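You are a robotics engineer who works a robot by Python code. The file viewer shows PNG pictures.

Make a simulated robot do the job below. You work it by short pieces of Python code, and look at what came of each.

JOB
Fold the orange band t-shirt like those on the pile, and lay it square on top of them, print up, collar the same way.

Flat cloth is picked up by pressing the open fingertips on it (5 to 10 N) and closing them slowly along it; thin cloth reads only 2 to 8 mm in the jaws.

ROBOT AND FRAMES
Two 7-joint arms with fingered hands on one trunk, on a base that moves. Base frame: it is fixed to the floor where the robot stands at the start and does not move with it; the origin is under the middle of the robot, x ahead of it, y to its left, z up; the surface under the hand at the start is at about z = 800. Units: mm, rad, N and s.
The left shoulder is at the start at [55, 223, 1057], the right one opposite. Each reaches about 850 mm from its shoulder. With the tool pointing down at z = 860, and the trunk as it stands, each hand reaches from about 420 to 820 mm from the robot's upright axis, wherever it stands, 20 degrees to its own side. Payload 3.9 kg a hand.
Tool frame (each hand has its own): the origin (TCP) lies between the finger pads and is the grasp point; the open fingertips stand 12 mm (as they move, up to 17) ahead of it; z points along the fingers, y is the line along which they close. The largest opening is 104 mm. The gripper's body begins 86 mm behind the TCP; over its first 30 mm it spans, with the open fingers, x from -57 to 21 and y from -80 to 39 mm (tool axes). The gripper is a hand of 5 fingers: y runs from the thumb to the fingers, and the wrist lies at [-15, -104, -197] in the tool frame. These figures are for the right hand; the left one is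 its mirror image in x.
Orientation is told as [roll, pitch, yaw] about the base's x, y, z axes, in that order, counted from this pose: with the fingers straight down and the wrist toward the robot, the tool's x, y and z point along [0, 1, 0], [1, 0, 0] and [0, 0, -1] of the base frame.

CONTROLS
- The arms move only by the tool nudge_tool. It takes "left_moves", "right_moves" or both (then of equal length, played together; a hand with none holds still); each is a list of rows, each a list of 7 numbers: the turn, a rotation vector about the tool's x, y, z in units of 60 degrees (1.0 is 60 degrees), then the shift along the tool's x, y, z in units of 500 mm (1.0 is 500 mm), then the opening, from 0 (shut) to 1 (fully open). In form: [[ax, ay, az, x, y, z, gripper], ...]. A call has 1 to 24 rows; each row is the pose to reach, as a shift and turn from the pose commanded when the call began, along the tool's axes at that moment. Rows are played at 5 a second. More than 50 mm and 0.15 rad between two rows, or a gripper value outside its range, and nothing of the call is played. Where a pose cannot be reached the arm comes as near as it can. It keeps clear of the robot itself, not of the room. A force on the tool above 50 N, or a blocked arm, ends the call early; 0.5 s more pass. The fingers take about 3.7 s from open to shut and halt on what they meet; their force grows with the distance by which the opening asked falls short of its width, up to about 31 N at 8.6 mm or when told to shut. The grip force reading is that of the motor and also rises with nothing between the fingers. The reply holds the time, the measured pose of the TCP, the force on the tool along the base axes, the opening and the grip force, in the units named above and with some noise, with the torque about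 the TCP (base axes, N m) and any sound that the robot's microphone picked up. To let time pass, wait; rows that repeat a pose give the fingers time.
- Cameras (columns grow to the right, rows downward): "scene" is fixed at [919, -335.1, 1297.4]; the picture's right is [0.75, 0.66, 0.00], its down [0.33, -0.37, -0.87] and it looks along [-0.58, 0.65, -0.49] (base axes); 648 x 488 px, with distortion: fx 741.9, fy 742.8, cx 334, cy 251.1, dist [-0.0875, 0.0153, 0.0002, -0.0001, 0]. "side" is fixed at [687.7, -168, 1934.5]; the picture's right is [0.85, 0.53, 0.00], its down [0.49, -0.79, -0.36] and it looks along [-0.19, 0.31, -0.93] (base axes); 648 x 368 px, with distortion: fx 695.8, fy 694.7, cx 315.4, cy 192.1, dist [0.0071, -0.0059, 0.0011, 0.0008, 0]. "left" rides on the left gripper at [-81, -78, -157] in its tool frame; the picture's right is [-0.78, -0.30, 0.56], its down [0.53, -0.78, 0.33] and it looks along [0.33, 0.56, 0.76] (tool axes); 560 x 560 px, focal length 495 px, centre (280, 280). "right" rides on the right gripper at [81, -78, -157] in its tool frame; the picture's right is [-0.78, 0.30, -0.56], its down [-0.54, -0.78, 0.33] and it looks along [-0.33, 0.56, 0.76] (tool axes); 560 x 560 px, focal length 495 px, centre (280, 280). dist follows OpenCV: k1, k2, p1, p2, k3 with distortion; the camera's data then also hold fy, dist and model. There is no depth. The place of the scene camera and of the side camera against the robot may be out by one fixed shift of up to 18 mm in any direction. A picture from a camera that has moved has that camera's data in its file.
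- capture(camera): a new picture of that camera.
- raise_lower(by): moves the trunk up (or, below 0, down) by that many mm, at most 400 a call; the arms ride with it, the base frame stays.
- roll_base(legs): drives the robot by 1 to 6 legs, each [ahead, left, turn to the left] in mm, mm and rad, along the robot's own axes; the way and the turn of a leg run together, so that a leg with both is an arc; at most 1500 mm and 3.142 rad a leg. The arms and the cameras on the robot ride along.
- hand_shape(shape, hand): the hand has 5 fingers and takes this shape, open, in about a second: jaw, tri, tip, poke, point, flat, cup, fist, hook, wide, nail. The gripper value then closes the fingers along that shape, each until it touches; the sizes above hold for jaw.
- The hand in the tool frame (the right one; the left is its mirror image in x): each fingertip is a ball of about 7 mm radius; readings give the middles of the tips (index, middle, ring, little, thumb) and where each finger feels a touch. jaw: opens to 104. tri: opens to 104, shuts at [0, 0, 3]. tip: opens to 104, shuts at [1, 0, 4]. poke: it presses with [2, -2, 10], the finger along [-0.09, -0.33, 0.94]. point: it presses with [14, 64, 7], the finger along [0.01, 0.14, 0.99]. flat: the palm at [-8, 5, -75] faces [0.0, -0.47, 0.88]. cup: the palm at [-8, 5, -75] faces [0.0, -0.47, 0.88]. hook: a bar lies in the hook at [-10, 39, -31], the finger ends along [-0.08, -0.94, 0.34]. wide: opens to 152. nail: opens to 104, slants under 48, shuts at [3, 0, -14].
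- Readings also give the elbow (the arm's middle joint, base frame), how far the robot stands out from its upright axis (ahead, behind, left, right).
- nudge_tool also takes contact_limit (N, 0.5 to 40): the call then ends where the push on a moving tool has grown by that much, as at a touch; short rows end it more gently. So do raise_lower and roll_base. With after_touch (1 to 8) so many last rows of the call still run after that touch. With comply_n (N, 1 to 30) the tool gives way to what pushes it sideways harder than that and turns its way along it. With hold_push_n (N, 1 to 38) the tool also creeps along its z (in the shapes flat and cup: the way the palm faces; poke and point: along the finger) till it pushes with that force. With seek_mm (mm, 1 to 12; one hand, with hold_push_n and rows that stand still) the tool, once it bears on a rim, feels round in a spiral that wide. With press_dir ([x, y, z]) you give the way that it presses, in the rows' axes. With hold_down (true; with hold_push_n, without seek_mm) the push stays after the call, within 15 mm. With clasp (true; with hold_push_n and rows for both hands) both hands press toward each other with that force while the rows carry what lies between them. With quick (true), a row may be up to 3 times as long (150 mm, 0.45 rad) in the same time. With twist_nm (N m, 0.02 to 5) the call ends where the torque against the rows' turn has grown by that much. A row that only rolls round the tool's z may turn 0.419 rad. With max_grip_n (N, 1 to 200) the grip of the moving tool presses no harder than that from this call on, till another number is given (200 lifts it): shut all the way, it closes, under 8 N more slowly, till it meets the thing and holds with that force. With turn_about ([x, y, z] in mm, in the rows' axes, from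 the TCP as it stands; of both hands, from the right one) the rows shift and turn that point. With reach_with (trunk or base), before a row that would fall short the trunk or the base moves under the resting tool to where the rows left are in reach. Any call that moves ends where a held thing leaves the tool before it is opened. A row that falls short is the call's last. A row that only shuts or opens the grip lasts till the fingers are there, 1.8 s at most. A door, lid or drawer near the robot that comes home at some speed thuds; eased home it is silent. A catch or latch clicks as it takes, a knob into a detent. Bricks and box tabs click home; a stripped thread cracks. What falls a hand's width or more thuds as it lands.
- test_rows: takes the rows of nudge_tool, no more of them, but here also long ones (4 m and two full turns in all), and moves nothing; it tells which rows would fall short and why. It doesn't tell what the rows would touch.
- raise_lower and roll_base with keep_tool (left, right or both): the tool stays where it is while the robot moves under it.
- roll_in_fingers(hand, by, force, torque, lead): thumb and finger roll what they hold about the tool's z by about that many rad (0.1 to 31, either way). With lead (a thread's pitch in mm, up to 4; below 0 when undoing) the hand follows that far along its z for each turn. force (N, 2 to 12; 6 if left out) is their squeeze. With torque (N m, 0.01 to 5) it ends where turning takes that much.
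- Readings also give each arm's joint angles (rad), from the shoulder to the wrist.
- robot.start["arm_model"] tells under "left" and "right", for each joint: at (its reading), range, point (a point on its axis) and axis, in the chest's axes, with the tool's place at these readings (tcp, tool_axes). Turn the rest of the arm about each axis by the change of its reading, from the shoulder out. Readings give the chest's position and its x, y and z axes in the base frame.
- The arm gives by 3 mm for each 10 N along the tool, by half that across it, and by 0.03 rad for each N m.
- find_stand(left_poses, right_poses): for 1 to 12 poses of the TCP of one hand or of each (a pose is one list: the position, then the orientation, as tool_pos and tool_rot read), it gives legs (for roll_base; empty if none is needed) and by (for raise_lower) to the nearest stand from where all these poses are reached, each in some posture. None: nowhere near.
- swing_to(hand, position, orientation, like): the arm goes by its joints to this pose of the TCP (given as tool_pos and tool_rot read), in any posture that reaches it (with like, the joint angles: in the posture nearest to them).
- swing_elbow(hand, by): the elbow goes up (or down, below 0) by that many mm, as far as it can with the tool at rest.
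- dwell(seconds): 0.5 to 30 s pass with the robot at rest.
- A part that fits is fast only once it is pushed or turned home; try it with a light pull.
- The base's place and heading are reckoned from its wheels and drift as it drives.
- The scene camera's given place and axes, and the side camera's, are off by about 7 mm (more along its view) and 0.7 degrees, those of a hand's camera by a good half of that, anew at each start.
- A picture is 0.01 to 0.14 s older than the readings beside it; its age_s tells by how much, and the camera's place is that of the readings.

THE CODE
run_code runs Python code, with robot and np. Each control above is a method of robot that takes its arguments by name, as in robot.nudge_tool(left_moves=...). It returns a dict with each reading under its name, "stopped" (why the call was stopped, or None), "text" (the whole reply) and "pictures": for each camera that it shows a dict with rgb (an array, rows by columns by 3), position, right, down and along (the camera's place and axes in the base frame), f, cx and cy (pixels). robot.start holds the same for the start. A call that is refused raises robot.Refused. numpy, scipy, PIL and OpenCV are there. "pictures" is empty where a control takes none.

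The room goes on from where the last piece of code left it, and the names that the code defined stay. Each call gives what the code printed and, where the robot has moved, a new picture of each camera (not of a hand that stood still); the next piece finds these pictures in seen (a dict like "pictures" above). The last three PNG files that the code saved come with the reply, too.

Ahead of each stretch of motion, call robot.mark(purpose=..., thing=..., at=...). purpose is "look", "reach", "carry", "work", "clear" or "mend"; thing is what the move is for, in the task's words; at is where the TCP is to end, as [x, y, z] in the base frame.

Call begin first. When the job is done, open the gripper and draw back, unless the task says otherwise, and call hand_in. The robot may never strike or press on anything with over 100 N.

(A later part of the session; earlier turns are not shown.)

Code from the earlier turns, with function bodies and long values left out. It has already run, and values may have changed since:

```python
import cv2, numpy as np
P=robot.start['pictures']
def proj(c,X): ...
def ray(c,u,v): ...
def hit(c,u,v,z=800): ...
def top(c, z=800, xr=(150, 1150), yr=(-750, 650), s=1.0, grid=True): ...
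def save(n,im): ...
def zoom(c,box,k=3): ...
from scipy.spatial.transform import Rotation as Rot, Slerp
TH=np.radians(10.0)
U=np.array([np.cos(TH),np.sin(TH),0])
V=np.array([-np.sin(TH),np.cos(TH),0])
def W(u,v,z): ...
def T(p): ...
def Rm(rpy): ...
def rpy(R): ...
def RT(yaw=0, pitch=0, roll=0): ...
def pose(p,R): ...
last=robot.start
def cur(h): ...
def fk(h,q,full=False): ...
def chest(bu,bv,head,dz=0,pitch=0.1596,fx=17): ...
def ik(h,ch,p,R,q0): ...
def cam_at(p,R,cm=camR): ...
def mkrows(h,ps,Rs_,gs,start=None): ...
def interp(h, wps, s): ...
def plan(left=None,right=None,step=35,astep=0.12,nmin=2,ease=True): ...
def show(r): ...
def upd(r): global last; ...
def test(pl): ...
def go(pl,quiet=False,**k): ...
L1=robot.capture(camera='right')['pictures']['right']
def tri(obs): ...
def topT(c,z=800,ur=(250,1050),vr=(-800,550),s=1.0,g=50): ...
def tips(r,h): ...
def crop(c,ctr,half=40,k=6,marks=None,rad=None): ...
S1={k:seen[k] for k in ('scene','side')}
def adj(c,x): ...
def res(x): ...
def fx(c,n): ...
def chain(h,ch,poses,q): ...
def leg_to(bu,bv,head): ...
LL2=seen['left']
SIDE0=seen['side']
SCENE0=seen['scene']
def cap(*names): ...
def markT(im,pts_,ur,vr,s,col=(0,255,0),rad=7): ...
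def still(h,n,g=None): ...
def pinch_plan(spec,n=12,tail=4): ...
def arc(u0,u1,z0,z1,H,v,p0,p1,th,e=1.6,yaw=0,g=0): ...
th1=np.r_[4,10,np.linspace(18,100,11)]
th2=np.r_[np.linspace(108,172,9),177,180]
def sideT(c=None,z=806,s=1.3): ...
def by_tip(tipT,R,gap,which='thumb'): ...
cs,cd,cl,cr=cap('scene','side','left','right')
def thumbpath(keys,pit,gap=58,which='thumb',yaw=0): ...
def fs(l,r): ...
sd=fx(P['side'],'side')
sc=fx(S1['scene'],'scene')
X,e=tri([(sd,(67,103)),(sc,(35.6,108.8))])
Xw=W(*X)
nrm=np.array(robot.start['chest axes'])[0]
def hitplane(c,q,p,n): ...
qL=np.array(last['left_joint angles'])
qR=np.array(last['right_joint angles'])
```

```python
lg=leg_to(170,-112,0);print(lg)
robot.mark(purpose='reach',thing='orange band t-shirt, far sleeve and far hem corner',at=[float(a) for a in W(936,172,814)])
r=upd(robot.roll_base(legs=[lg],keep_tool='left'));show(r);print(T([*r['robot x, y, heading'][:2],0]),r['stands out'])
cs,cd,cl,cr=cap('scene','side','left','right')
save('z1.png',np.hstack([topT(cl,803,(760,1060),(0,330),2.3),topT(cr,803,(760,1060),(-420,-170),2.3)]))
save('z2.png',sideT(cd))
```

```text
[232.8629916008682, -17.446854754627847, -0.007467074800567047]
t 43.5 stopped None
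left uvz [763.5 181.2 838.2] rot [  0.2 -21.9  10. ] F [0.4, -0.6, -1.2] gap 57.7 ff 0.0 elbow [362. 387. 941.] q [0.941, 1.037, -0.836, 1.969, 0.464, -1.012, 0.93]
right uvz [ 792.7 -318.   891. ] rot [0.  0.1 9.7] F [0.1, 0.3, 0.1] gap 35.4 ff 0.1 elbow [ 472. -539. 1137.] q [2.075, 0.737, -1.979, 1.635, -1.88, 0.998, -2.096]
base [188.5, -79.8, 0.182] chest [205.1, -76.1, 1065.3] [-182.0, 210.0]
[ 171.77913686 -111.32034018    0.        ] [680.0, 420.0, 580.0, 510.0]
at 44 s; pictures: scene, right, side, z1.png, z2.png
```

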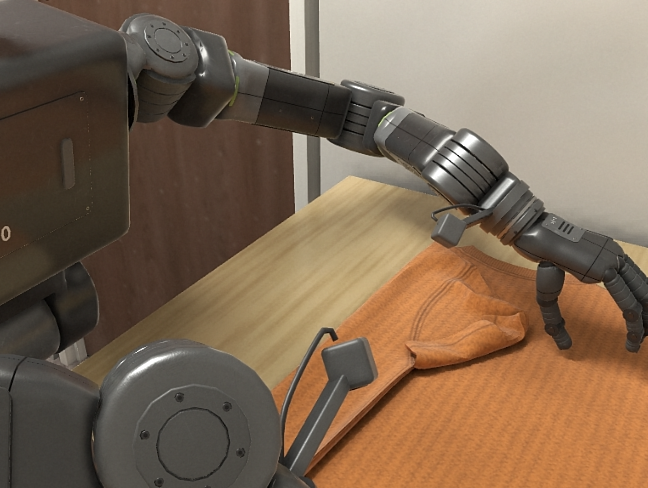

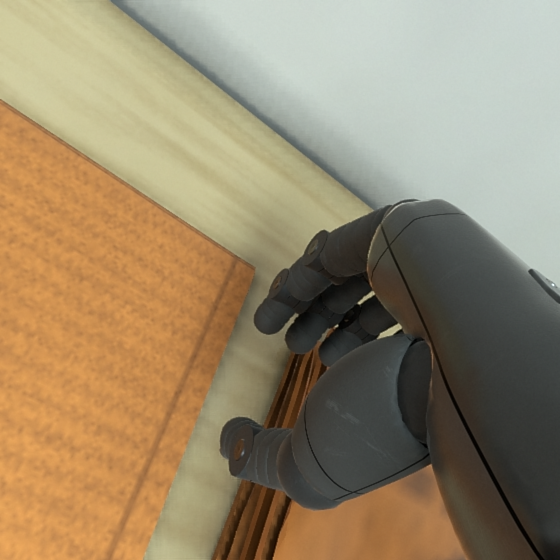

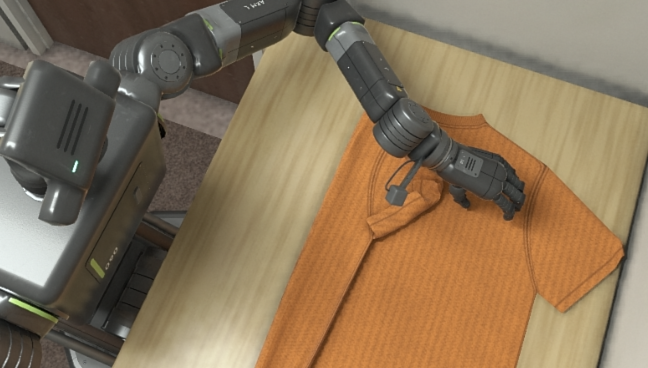

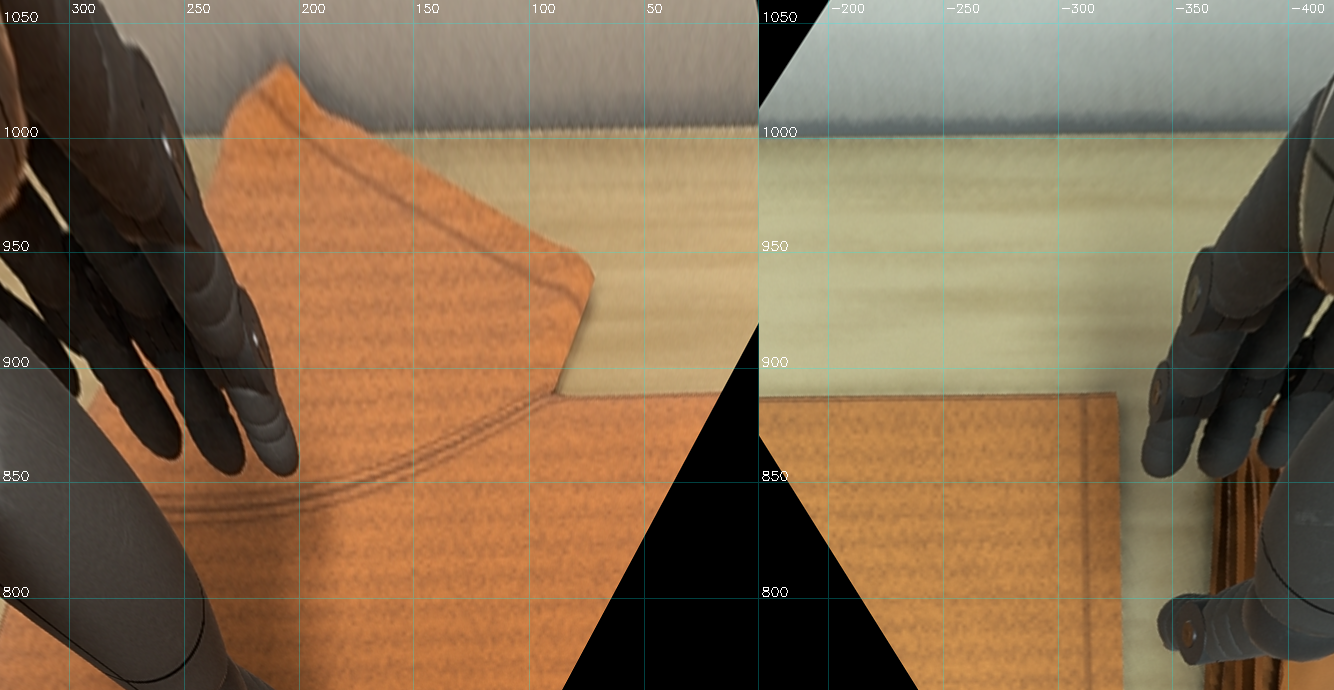

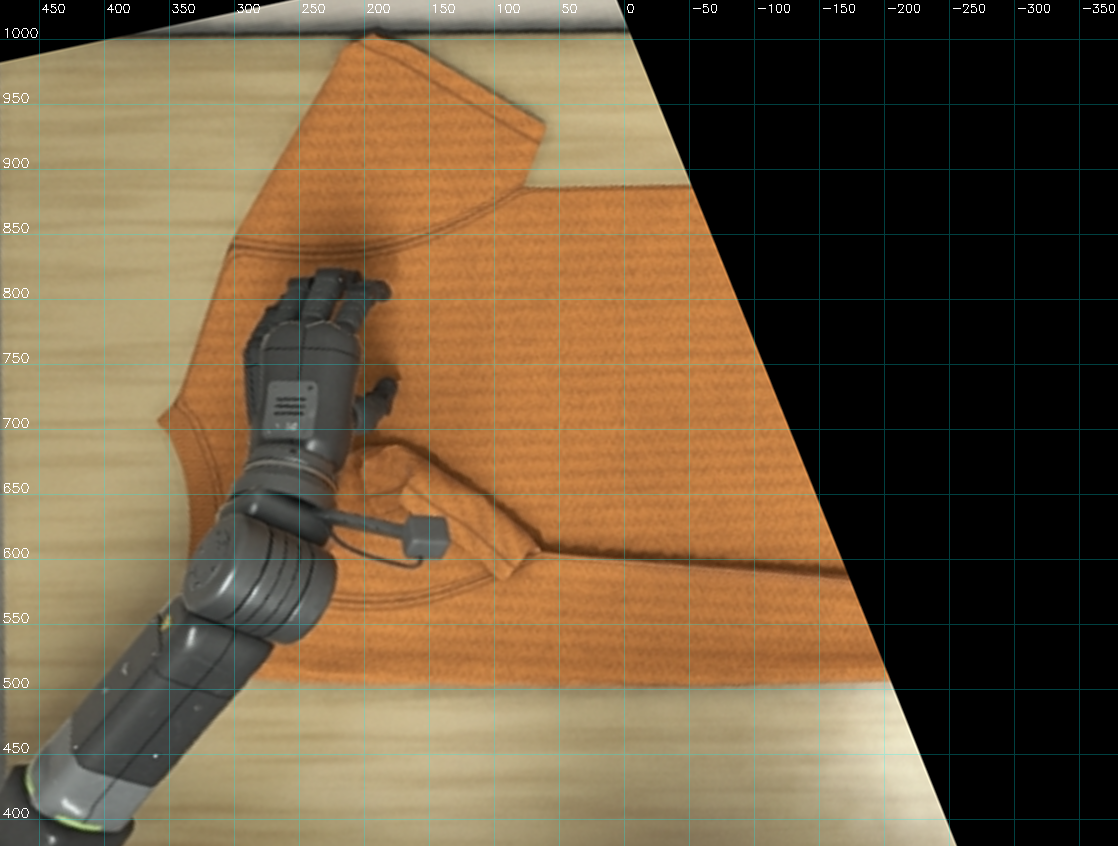

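```python
pl=plan(left=[(W(860,180,858),RT(0,-9),48/104),(W(932,178,846),RT(0,-1),44/104),(W(936,178,823),RT(0,-0.5),44/104)],
        right=[(W(835,-304,872),RT(0,0),30/104),(W(858,-300,846),RT(0,-0.3),30/104),(W(859,-300,823),RT(0,-0.3),30/104)],step=20)
test(pl)
r=go(pl)
r=go({h:still(h,7) for h in ('left','right')},hold_push_n=7)
for h in ('left','right'): print(h,r[h+'_torque'],r[h+'_fingertips'])
```

```text
12 rows: every row is in reach
left fingertips at the last pose, as now bent (base frame): [[928.0, 338.0, 819.0], [925.0, 355.0, 819.0], [923.0, 371.0, 823.0], [922.0, 387.0, 835.0], [855.0, 331.0, 819.0]]
right fingertips at the last pose, as now bent (base frame): [[922.0, -136.0, 819.0], [925.0, -153.0, 819.0], [929.0, -168.0, 823.0], [933.0, -183.0, 835.0], [873.0, -151.0, 820.0]]
t 46.4 stopped None
left uvz [936.4 178.2 822.7] rot [-0.2 -0.4 10.2] F [0.1, -0.2, -0.1] gap 44.7 ff 0.1 elbow [529. 222. 990.] q [1.468, 0.384, -0.901, 0.661, 0.866, -1.058, 0.175]
right uvz [ 858.9 -300.   822.5] rot [-0.1 -0.3 10.2] F [-0.1, 0.1, 0.1] gap 31.0 ff 0.0 elbow [ 515. -489. 1095.] q [1.883, 0.553, -1.972, 1.304, -1.899, 0.85, -2.175]
base [188.4, -79.8, 0.182] chest [205.9, -76.0, 1065.3] [-182.0, 210.0]
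t 48.1 stopped None
left uvz [936.4 177.8 812.9] rot [-0.2 -0.5 10.3] F [-0.9, 0.4, 7.8] gap 44.9 ff 0.0 elbow [529. 218. 987.] q [1.456, 0.372, -0.897, 0.637, 0.862, -1.031, 0.166]
right uvz [ 859.3 -300.   813.4] rot [ 0.  -0.4 10.2] F [-0.6, -0.2, 8.5] gap 31.3 ff 0.1 elbow [ 516. -487. 1090.] q [1.862, 0.546, -1.974, 1.29, -1.909, 0.834, -2.171]
base [188.3, -79.8, 0.182] chest [204.3, -76.3, 1065.5] [-182.0, 210.0]
left [0.05, 0.1, 0.04] [[-5.9, 29.0, 3.7], [11.2, 28.6, 4.2], [26.7, 29.5, 0.6], [43.3, 32.4, -12.4], [0.6, -30.8, 2.7]]
right [0.0, 0.2, 0.02] [[5.5, 22.5, 4.0], [-10.8, 21.7, 4.4], [-26.7, 21.7, -0.4], [-41.6, 24.0, -11.9], [0.0, -22.8, 3.7]]
at 48 s; pictures: scene, right, left, side
```

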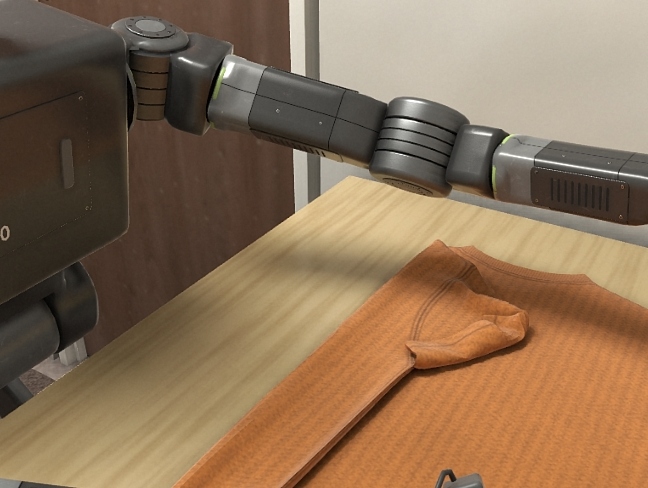

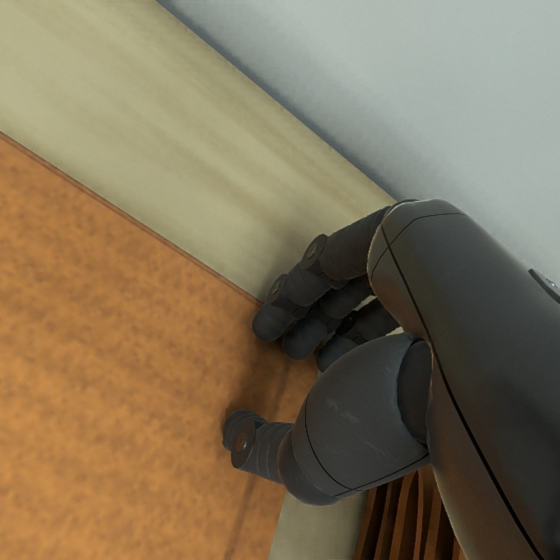

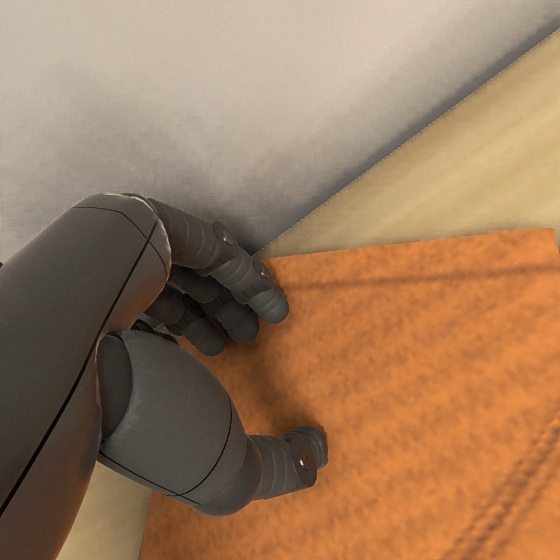

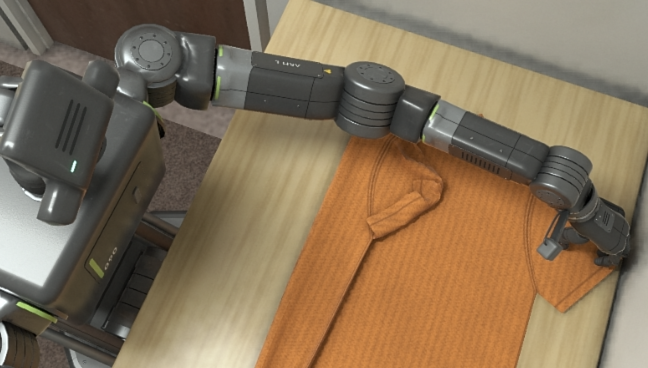

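```python
robot.mark(purpose='work',thing='orange band t-shirt, pinch the far side',at=[float(a) for a in W(917,178,813)])
pl={}
for h,pt in (('left',0.1),('right',0.9)):
    p,R,g=still(h,3); pl[h]=(p,np.array([RT(0,pt)]*3),g)
r=go(pl,hold_push_n=8,quiet=True)
lev={}
for h in ('left','right'):
    F=np.array(r[h+'_ft_force']);tq=np.array(r[h+'_torque']);lev[h]=-1000*(tq@V)/F[2];print(h,F,tq,round(lev[h],1))
if abs(lev['left'])<21 and abs(lev['right'])<16:
    r=go(pinch_plan({'left':(-20,44.5),'right':(-13,31)},n=10,tail=6),hold_push_n=8,max_grip_n=12)
    for h in ('left','right'): print(h,r[h+'_torque'],r[h+'_fingertips'])
```

```text
left [-0.5  1.6  7.6] [ 0.06 -0.05  0.03] 7.8
right [0.  0.6 6.6] [-0.02  0.02  0.02] -3.5
t 53.1 stopped None
left uvz [917.8 177.1 812.1] rot [-0.2 -0.5  9.7] F [1.4, -0.2, 8.6] gap 8.4 ff 12.4 elbow [515. 243. 972.] q [1.395, 0.454, -0.894, 0.829, 0.846, -1.087, 0.241]
right uvz [ 847.5 -299.8  812.9] rot [0.2 0.6 9.8] F [1.8, 1.1, 8.1] gap 7.5 ff 12.0 elbow [ 513. -493. 1092.] q [1.873, 0.567, -1.974, 1.339, -1.913, 0.857, -2.143]
base [188.4, -79.8, 0.182] chest [204.6, -76.4, 1065.4] [-182.0, 210.0]
left [0.03, -0.07, 0.05] [[-6.2, 10.3, 3.4], [10.7, 8.5, 1.0], [26.5, 6.4, 0.6], [42.4, 7.5, -11.9], [-1.0, -2.5, -0.2]]
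right [-0.06, 0.02, -0.02] [[5.9, 10.9, 3.0], [-11.0, 8.2, 2.9], [-26.8, 5.6, 0.1], [-42.3, 7.1, -12.2], [1.2, -4.5, 1.1]]
at 53 s; pictures: scene, right, left, side
```

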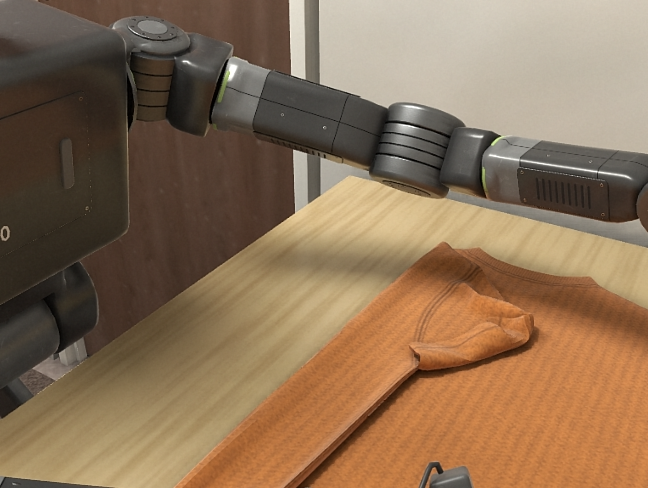

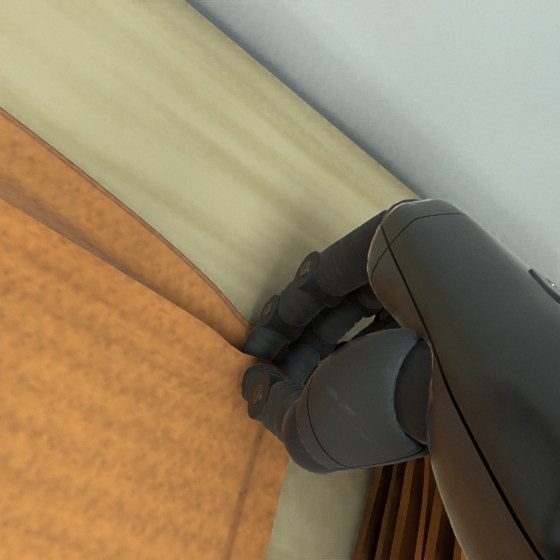

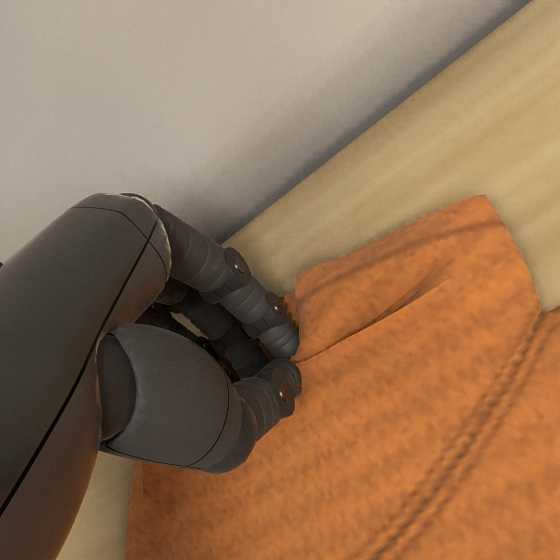

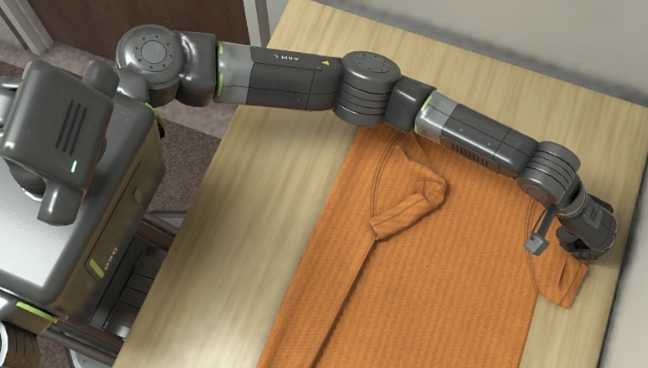

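```python
cs,cd,cl,cr=cap('scene','side','left','right')
save('z1.png',np.hstack([zoom(cl,(180,240,420,460),3),zoom(cr,(130,240,370,460),3)]))
save('z2.png',sideT(cd))
```

```text
at 53 s; pictures: z1.png, z2.png
```

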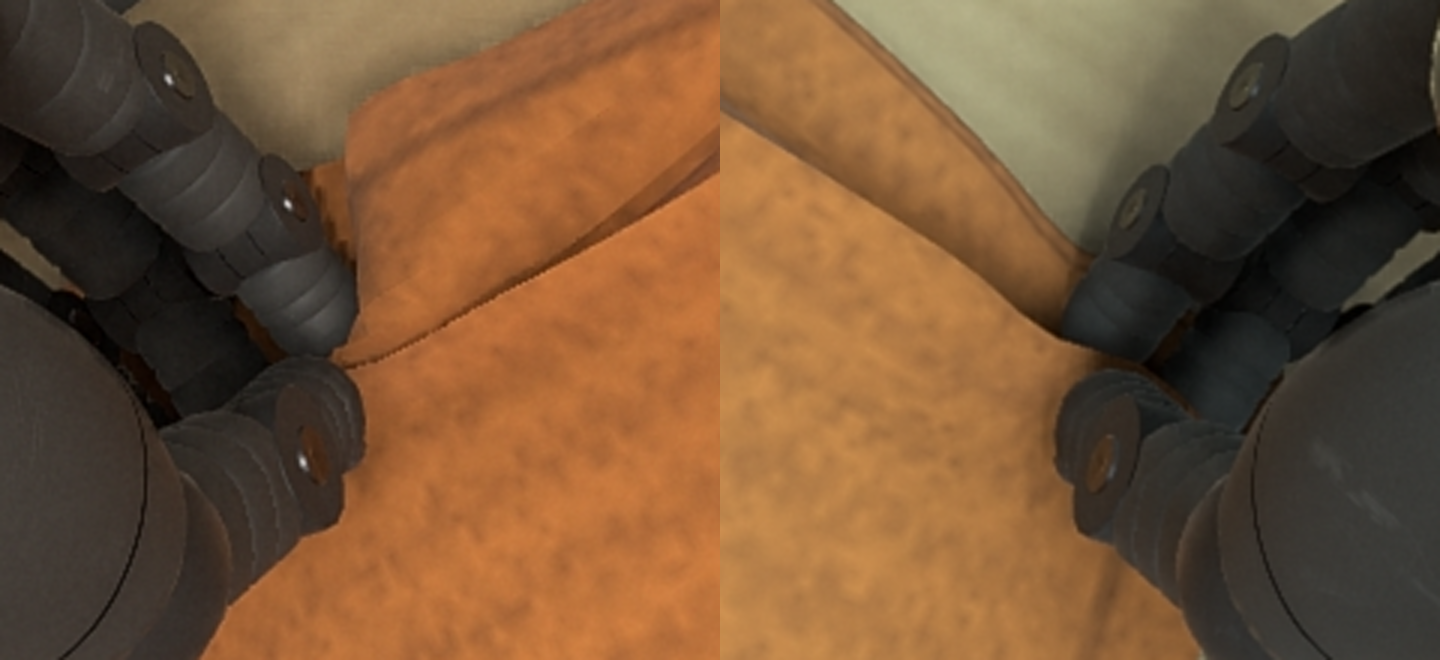

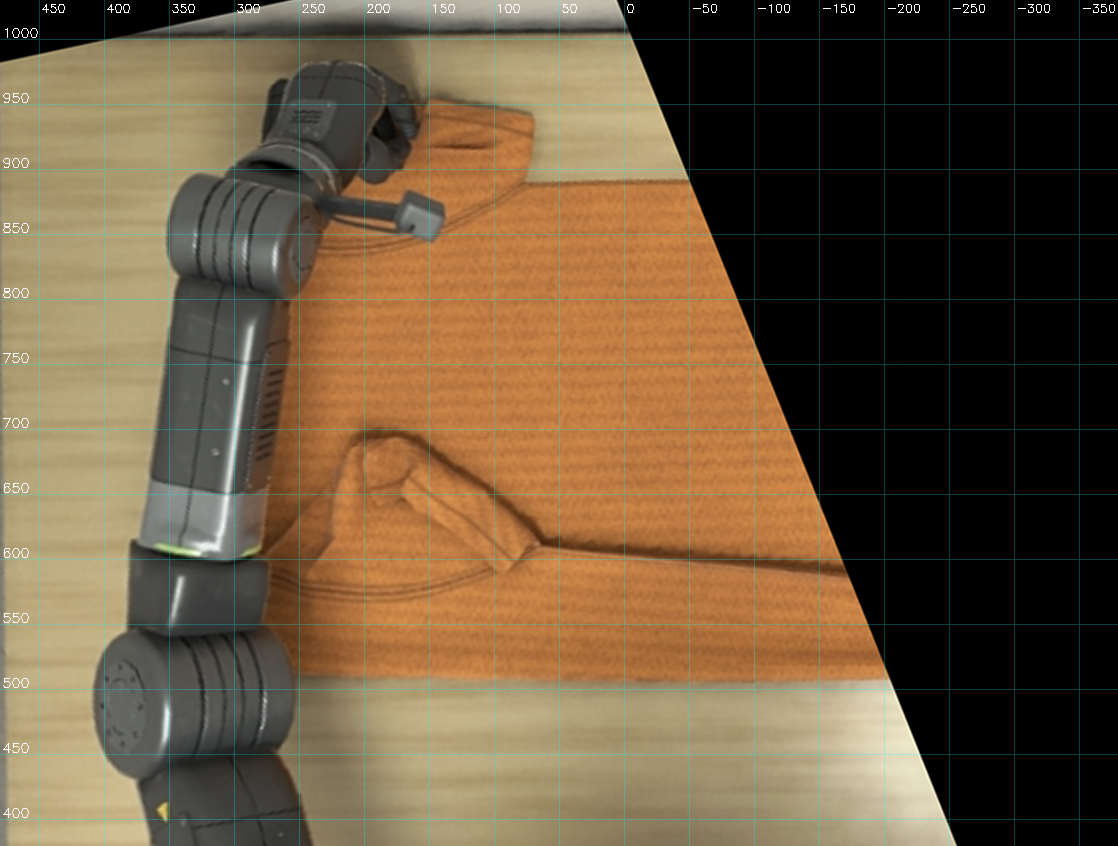

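```python
argL=(918,660,813,850,106,177,0,-25); argR=(847.5,720,813,836,46,-300,0.6,-27)
plA={'left':arc(*argL,th1),'right':arc(*argR,th1)}
plB={'left':arc(*argL,th2),'right':arc(*argR,th2)}
test({h:tuple(np.concatenate([plA[h][i],plB[h][i]]) for i in range(3)) for h in plA})
robot.mark(purpose='work',thing='orange band t-shirt, fold the far side in',at=[float(a) for a in plB['left'][0][-1]])
r=go(plA)
```

```text
24 rows: right hand would fall short: row 22, 23, 24 (row 22: joint 5 at its end (1 is at the shoulder); short by 4.0 mm and 0.017 rad; another posture of the arm reaches the last pose; with reach_with the robot looks for a place from which the rows are in reach)
left fingertips at the last pose, as now bent (base frame): [[629.0, 285.0, 848.0], [624.0, 302.0, 848.0], [619.0, 317.0, 849.0], [613.0, 331.0, 861.0], [616.0, 288.0, 845.0]]
right fingertips at the last pose, as now bent (base frame): [[770.0, -163.0, 834.0], [770.0, -180.0, 832.0], [770.0, -196.0, 834.0], [768.0, -212.0, 845.0], [757.0, -170.0, 829.0]]
t 56.3 stopped None
left uvz [767.1 176.8 932.3] rot [  0.3 -11.2  10.1] F [-0.1, -0.9, -1.0] gap 3.8 ff 11.9 elbow [417. 366. 974.] q [1.237, 0.922, -0.759, 1.861, 0.826, -1.395, 0.686]
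right uvz [ 771.9 -300.   865.7] rot [  0. -12.  10.] F [0.5, 0.3, -0.2] gap 7.0 ff 11.6 elbow [ 462. -558. 1112.] q [1.983, 0.812, -1.972, 1.895, -2.353, 1.004, -1.724]
base [188.4, -79.8, 0.182] chest [205.1, -76.1, 1065.9] [-182.0, 210.0]
at 57 s; pictures: scene, right, left, side
```

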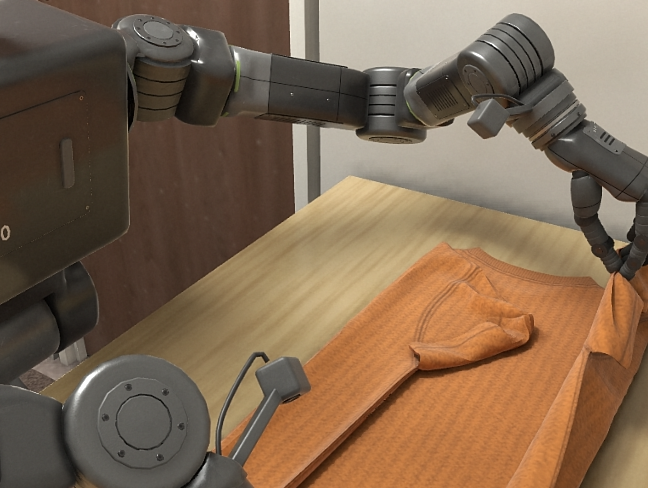

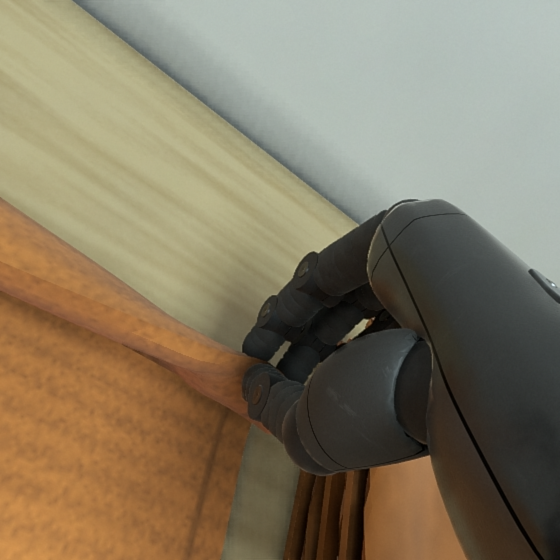

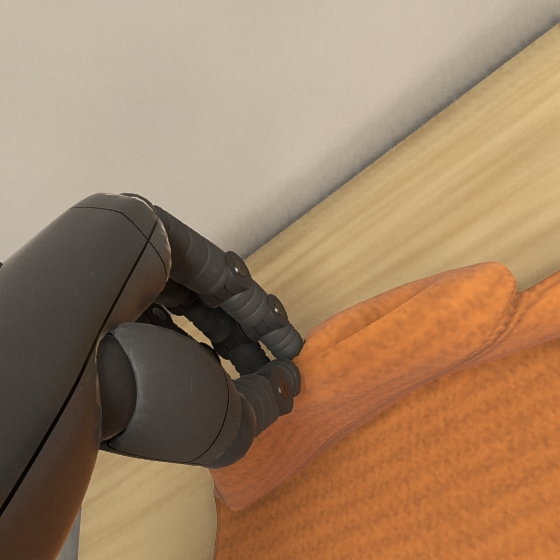

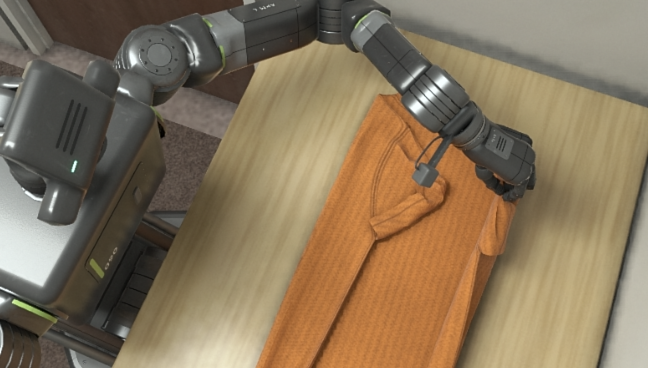

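```python
argR=(847.5,720,813,836,46,-300,-4,-21)
plB={'left':arc(*argL,th2),'right':arc(*argR,th2)}
test(plB)
r=go(plB)
cs,cd,cl,cr=cap('scene','side','left','right')
save('z1.png',sideT(cd))
save('z2.png',topT(cr,808,(600,900),(-400,-150),3))
```

```text
11 rows: every row is in reach
left fingertips at the last pose, as now bent (base frame): [[631.0, 286.0, 850.0], [625.0, 302.0, 850.0], [618.0, 317.0, 851.0], [611.0, 331.0, 863.0], [617.0, 289.0, 848.0]]
right fingertips at the last pose, as now bent (base frame): [[771.0, -163.0, 837.0], [771.0, -180.0, 836.0], [771.0, -196.0, 838.0], [771.0, -211.0, 850.0], [758.0, -170.0, 834.0]]
t 59.9 stopped None
left uvz [660.5 177.2 849.7] rot [  0.1 -24.9   9.9] F [0.5, -0.5, -1.3] gap 3.8 ff 12.1 elbow [289. 425. 981.] q [0.698, 1.306, -0.747, 2.36, 0.304, -1.042, 1.211]
right uvz [ 720.6 -299.8  836.3] rot [  0.  -21.1  10.1] F [0.1, 0.1, 0.1] gap 7.0 ff 11.9 elbow [ 443. -581. 1081.] q [1.874, 0.909, -2.021, 2.161, -2.78, 1.134, -1.443]
base [188.4, -79.8, 0.182] chest [204.7, -76.1, 1065.5] [-182.0, 210.0]
at 60 s; pictures: scene, right, left, side, z1.png, z2.png
```

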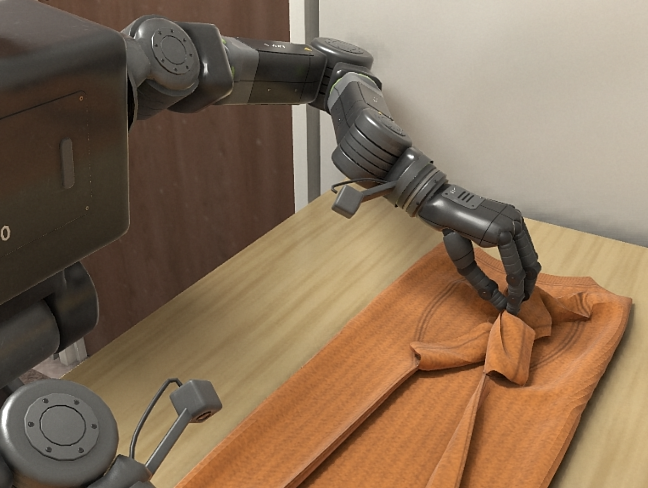

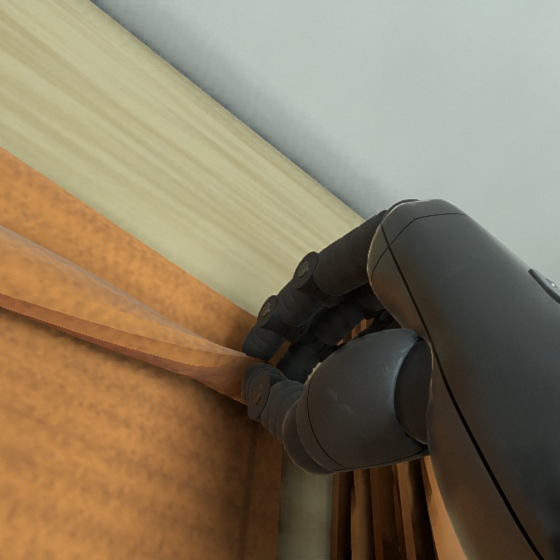

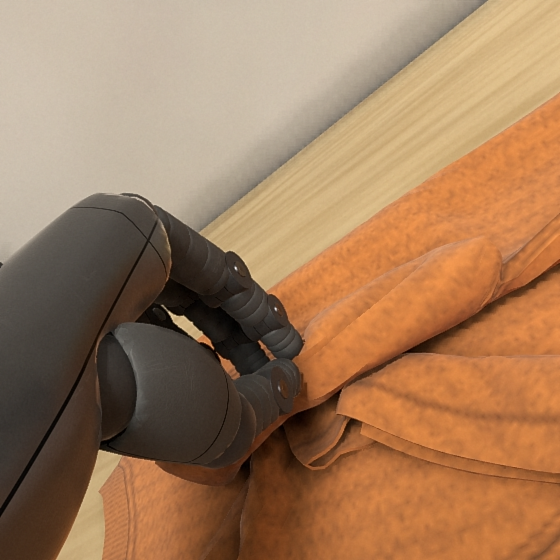

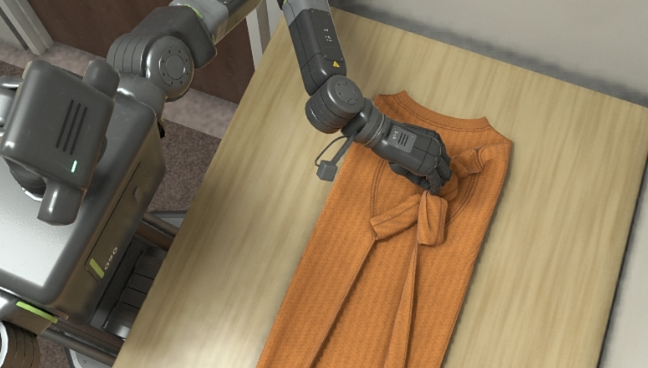

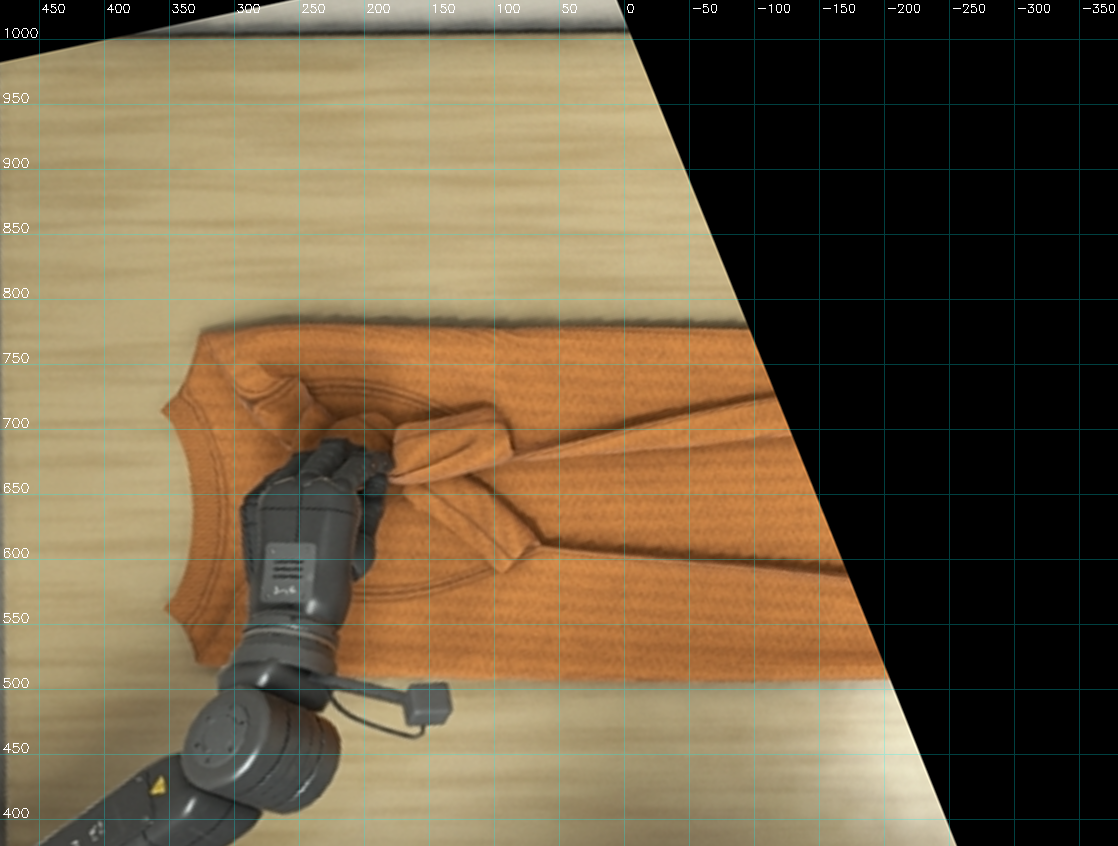

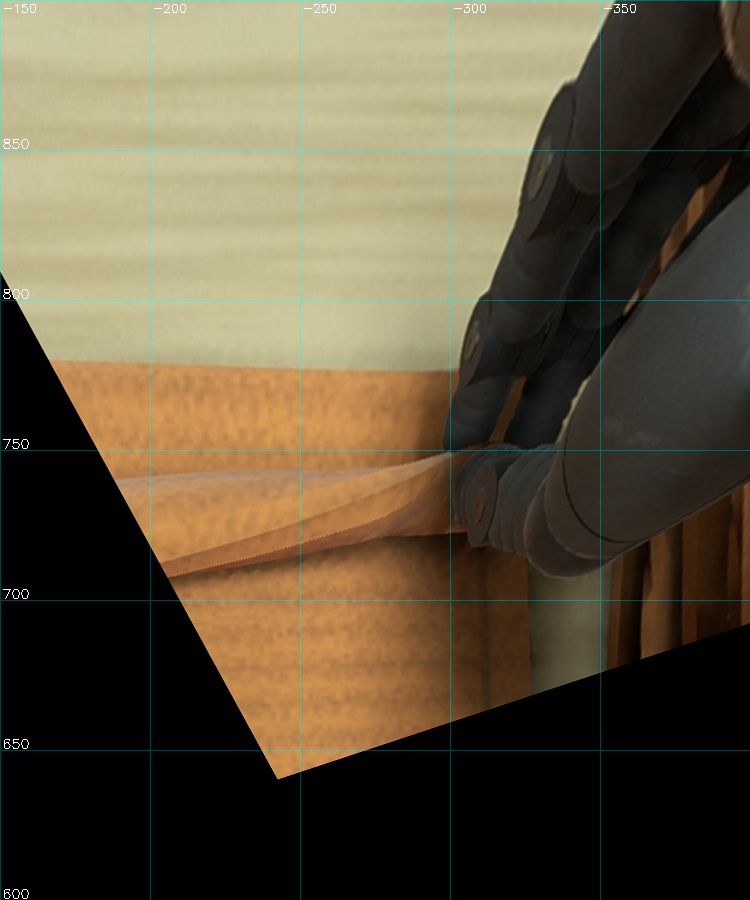

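```python
n=10;t=np.arange(1,n+1)/n
pl={}
for h,p0,du,z1,g1 in (('left',-25,-10,843,48),('right',-21,0,824,40)):
    f=T(tips(last,h)[:2].mean(0)); gp=np.minimum(5+t*g1*1.1,g1)
    Rs_=np.array([RT(0,a) for a in p0+(8-p0)*t]); v=T(cur(h)[0])[1]
    ps=np.array([by_tip((f[0]+du*a,v,f[2]-1+(z1-f[2]+1)*a),R,g,'fingers') for a,R,g in zip(t,Rs_,gp)])
    pl[h]=(ps,Rs_,gp/104)
    print(h,f.round(),[round(float((p+R@np.array([0,-g/2-7,3]))[2])) for p,R,g in zip(ps,Rs_,gp)],T(ps[-1]))
test(pl)
robot.mark(purpose='clear',thing='orange band t-shirt, let go of the far side',at=[float(a) for a in pl['left'][0][-1]])
r=go(pl)
cs,cd,cl,cr=cap('scene','side','left','right')
save('z1.png',sideT(cd))
save('z2.png',zoom(cs,(350,220,648,488),4))
```

```text
left [670. 179. 850.] [840, 839, 838, 839, 839, 841, 843, 846, 849, 852] [629.47808997 177.19662647 850.28517034]
right [ 729. -303.  836.] [827, 826, 825, 825, 825, 826, 827, 828, 830, 832] [ 703.12374223 -299.78361572  830.72847793]
10 rows: every row is in reach
left fingertips at the last pose, as now bent (base frame): [[599.0, 280.0, 845.0], [593.0, 296.0, 846.0], [587.0, 311.0, 850.0], [588.0, 327.0, 861.0], [586.0, 284.0, 851.0]]
right fingertips at the last pose, as now bent (base frame): [[752.0, -166.0, 826.0], [752.0, -183.0, 826.0], [754.0, -199.0, 830.0], [760.0, -213.0, 841.0], [740.0, -173.0, 831.0]]
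t 62.4 stopped None
left uvz [629.7 177.9 850.6] rot [0.1 8.1 9.9] F [0.1, -0.1, 0.2] gap 47.0 ff 0.1 elbow [353. 403. 973.] q [1.038, 1.126, -0.747, 2.147, 1.049, -1.536, 0.824]
right uvz [ 703.  -299.8  830.1] rot [ 0.   7.8 10. ] F [0.3, -0.2, 0.3] gap 38.9 ff 0.1 elbow [ 461. -557. 1120.] q [2.019, 0.805, -2.012, 1.904, -1.95, 1.073, -1.908]
base [188.4, -79.8, 0.182] chest [204.8, -76.1, 1066.0] [-182.0, 210.0]
at 62 s; pictures: scene, right, left, side, z1.png, z2.png
```

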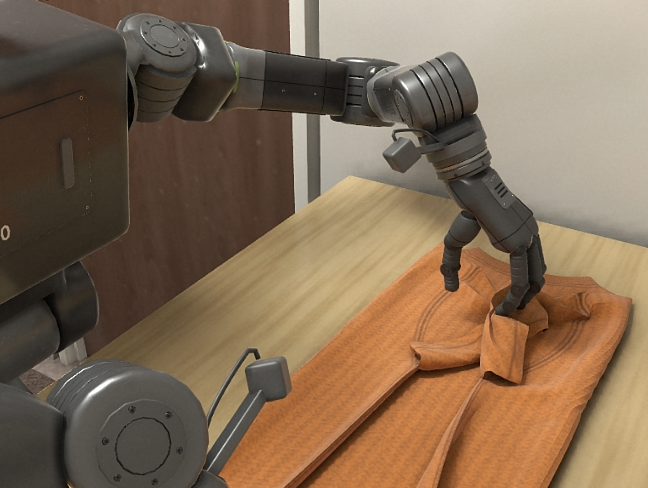

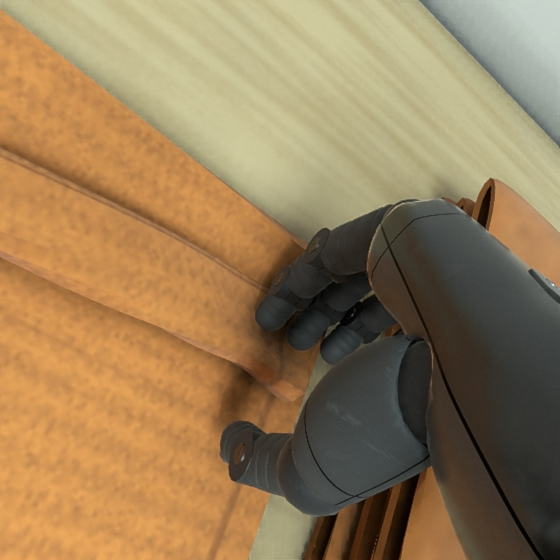

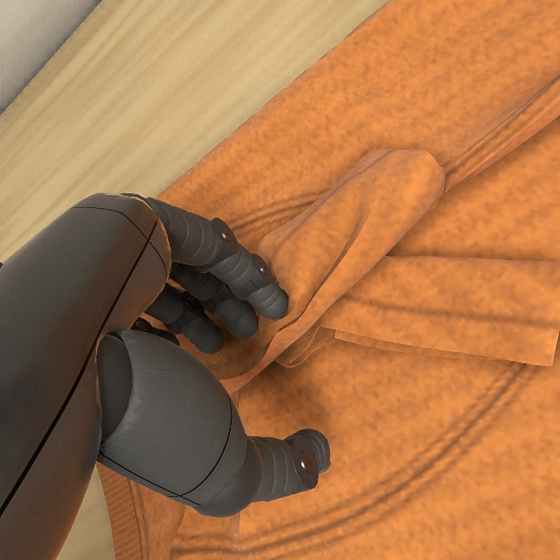

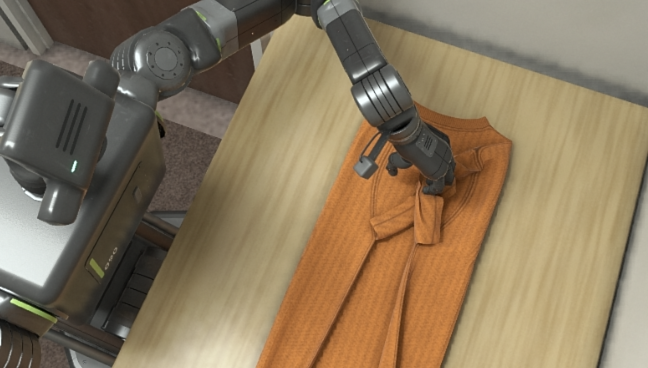

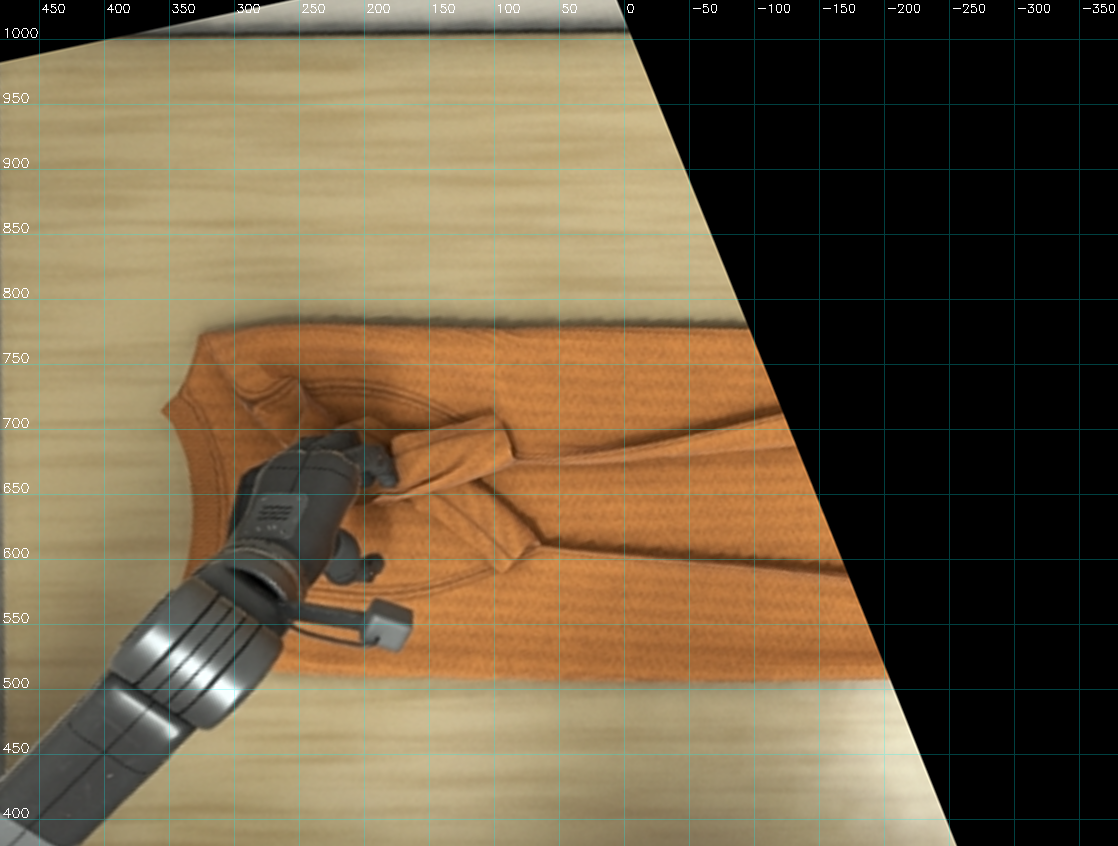

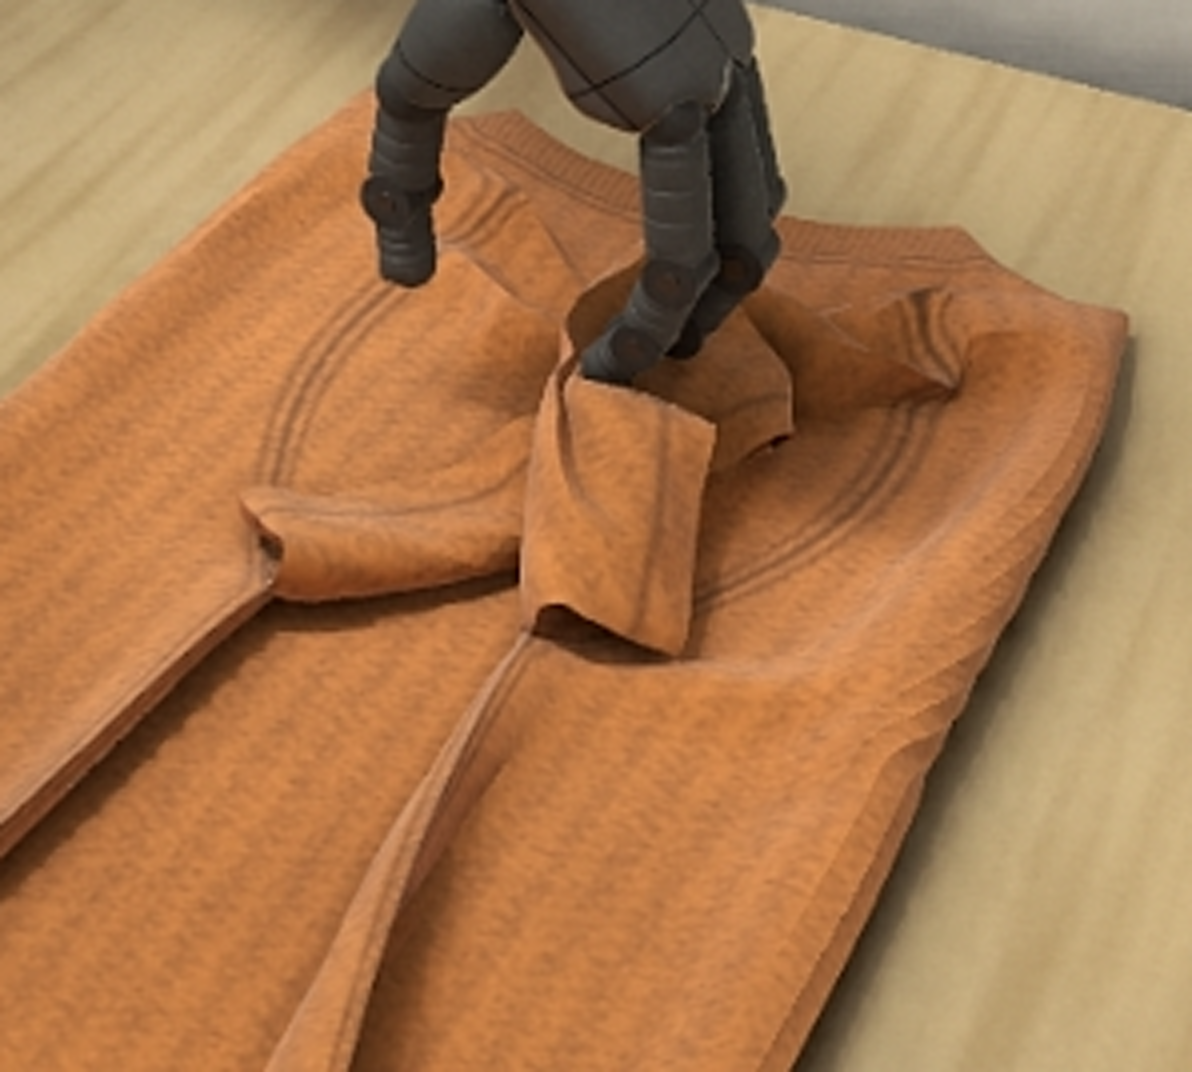

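```python
def rel(base):
    x,y,h=last['robot x, y, heading']; b=W(base[0],base[1],0); hb=TH+np.radians(base[2])
    Q=Rot.from_euler('z',h-hb).as_matrix()
    return lambda p,R:(Q@(p-b)+np.array([x,y,0]),Q@R)
def vtest(seq,full=False):
    # seq: list of (base,(pL,RL),(pR,RR))
    L=[rel(b)(*l) for b,l,_ in seq];Rr=[rel(b)(*r_) for b,_,r_ in seq]
    o=robot.test_rows(left_moves=mkrows('left',[a[0] for a in L],[a[1] for a in L],[.3]*len(L)),right_moves=mkrows('right',[a[0] for a in Rr],[a[1] for a in Rr],[.3]*len(L)))
    return ' | '.join(l for l in o['text'].split('\n') if 'fingertips' not in l)[:520]
def HP(v,z,yl,yr,rl=0): return (W(538,v,z),RT(yl,0,rl)),(W(752,v,z),RT(yr,0,rl))
for hd,bu,bv0,bv1,yl,yr in [(45,150,-460,-150,60,90),(35,160,-440,-130,55,80),(30,160,-420,-100,50,75),(40,150,-520,-130,60,85)]:
    b0=(bu,bv0,hd);b1=(bu,bv1,hd)
    seq=[(b0,*HP(-300,900,yl-20,yr-25)),(b0,*HP(-300,813,yl,yr)),(b0,*HP(-250,920,yl,yr)),(b0,*HP(-150,1010,yl,yr)),(b1,*HP(-150+bv1-bv0,1010,yl,yr)),(b1,*HP(240,920,yl,yr)),(b1,*HP(280,850,yl,yr)),(b1,*HP(20,880,yl,yr)),(b1,*HP(20,815,yl,yr))]
    print(hd,bu,bv0,bv1,yl,yr,vtest(seq))
```

```text
45 150 -460 -150 60 90 right hand would fall short: row 2, 3, 4, 5, 6, 7, 8, 9 (row 2: joint 7 at its end (1 is at the shoulder); short by 57.0 mm and 0.297 rad; another posture of the arm reaches the last pose; with reach_with the robot looks for a place from which the rows are in reach)
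35 160 -440 -130 55 80 right hand would fall short: row 2, 3, 4, 5, 6, 7, 8, 9 (row 2: joint 7 at its end (1 is at the shoulder); short by 29.0 mm and 0.14 rad; another posture of the arm reaches the last pose; with reach_with the robot looks for a place from which the rows are in reach)
30 160 -420 -100 50 75 right hand would fall short: row 2, 3, 4, 5, 6, 7, 8, 9 (row 2: joint 7 at its end (1 is at the shoulder); short by 18.0 mm and 0.087 rad; another posture of the arm reaches the last pose; with reach_with the robot looks for a place from which the rows are in reach)
40 150 -520 -130 60 85 right hand would fall short: row 2, 3, 4, 5, 6, 7, 8, 9 (row 2: joint 7 at its end (1 is at the shoulder); short by 39.0 mm and 0.192 rad; another posture of the arm reaches the last pose; with reach_with the robot looks for a place from which the rows are in reach)
at 62 s; pictures: scene, side
```

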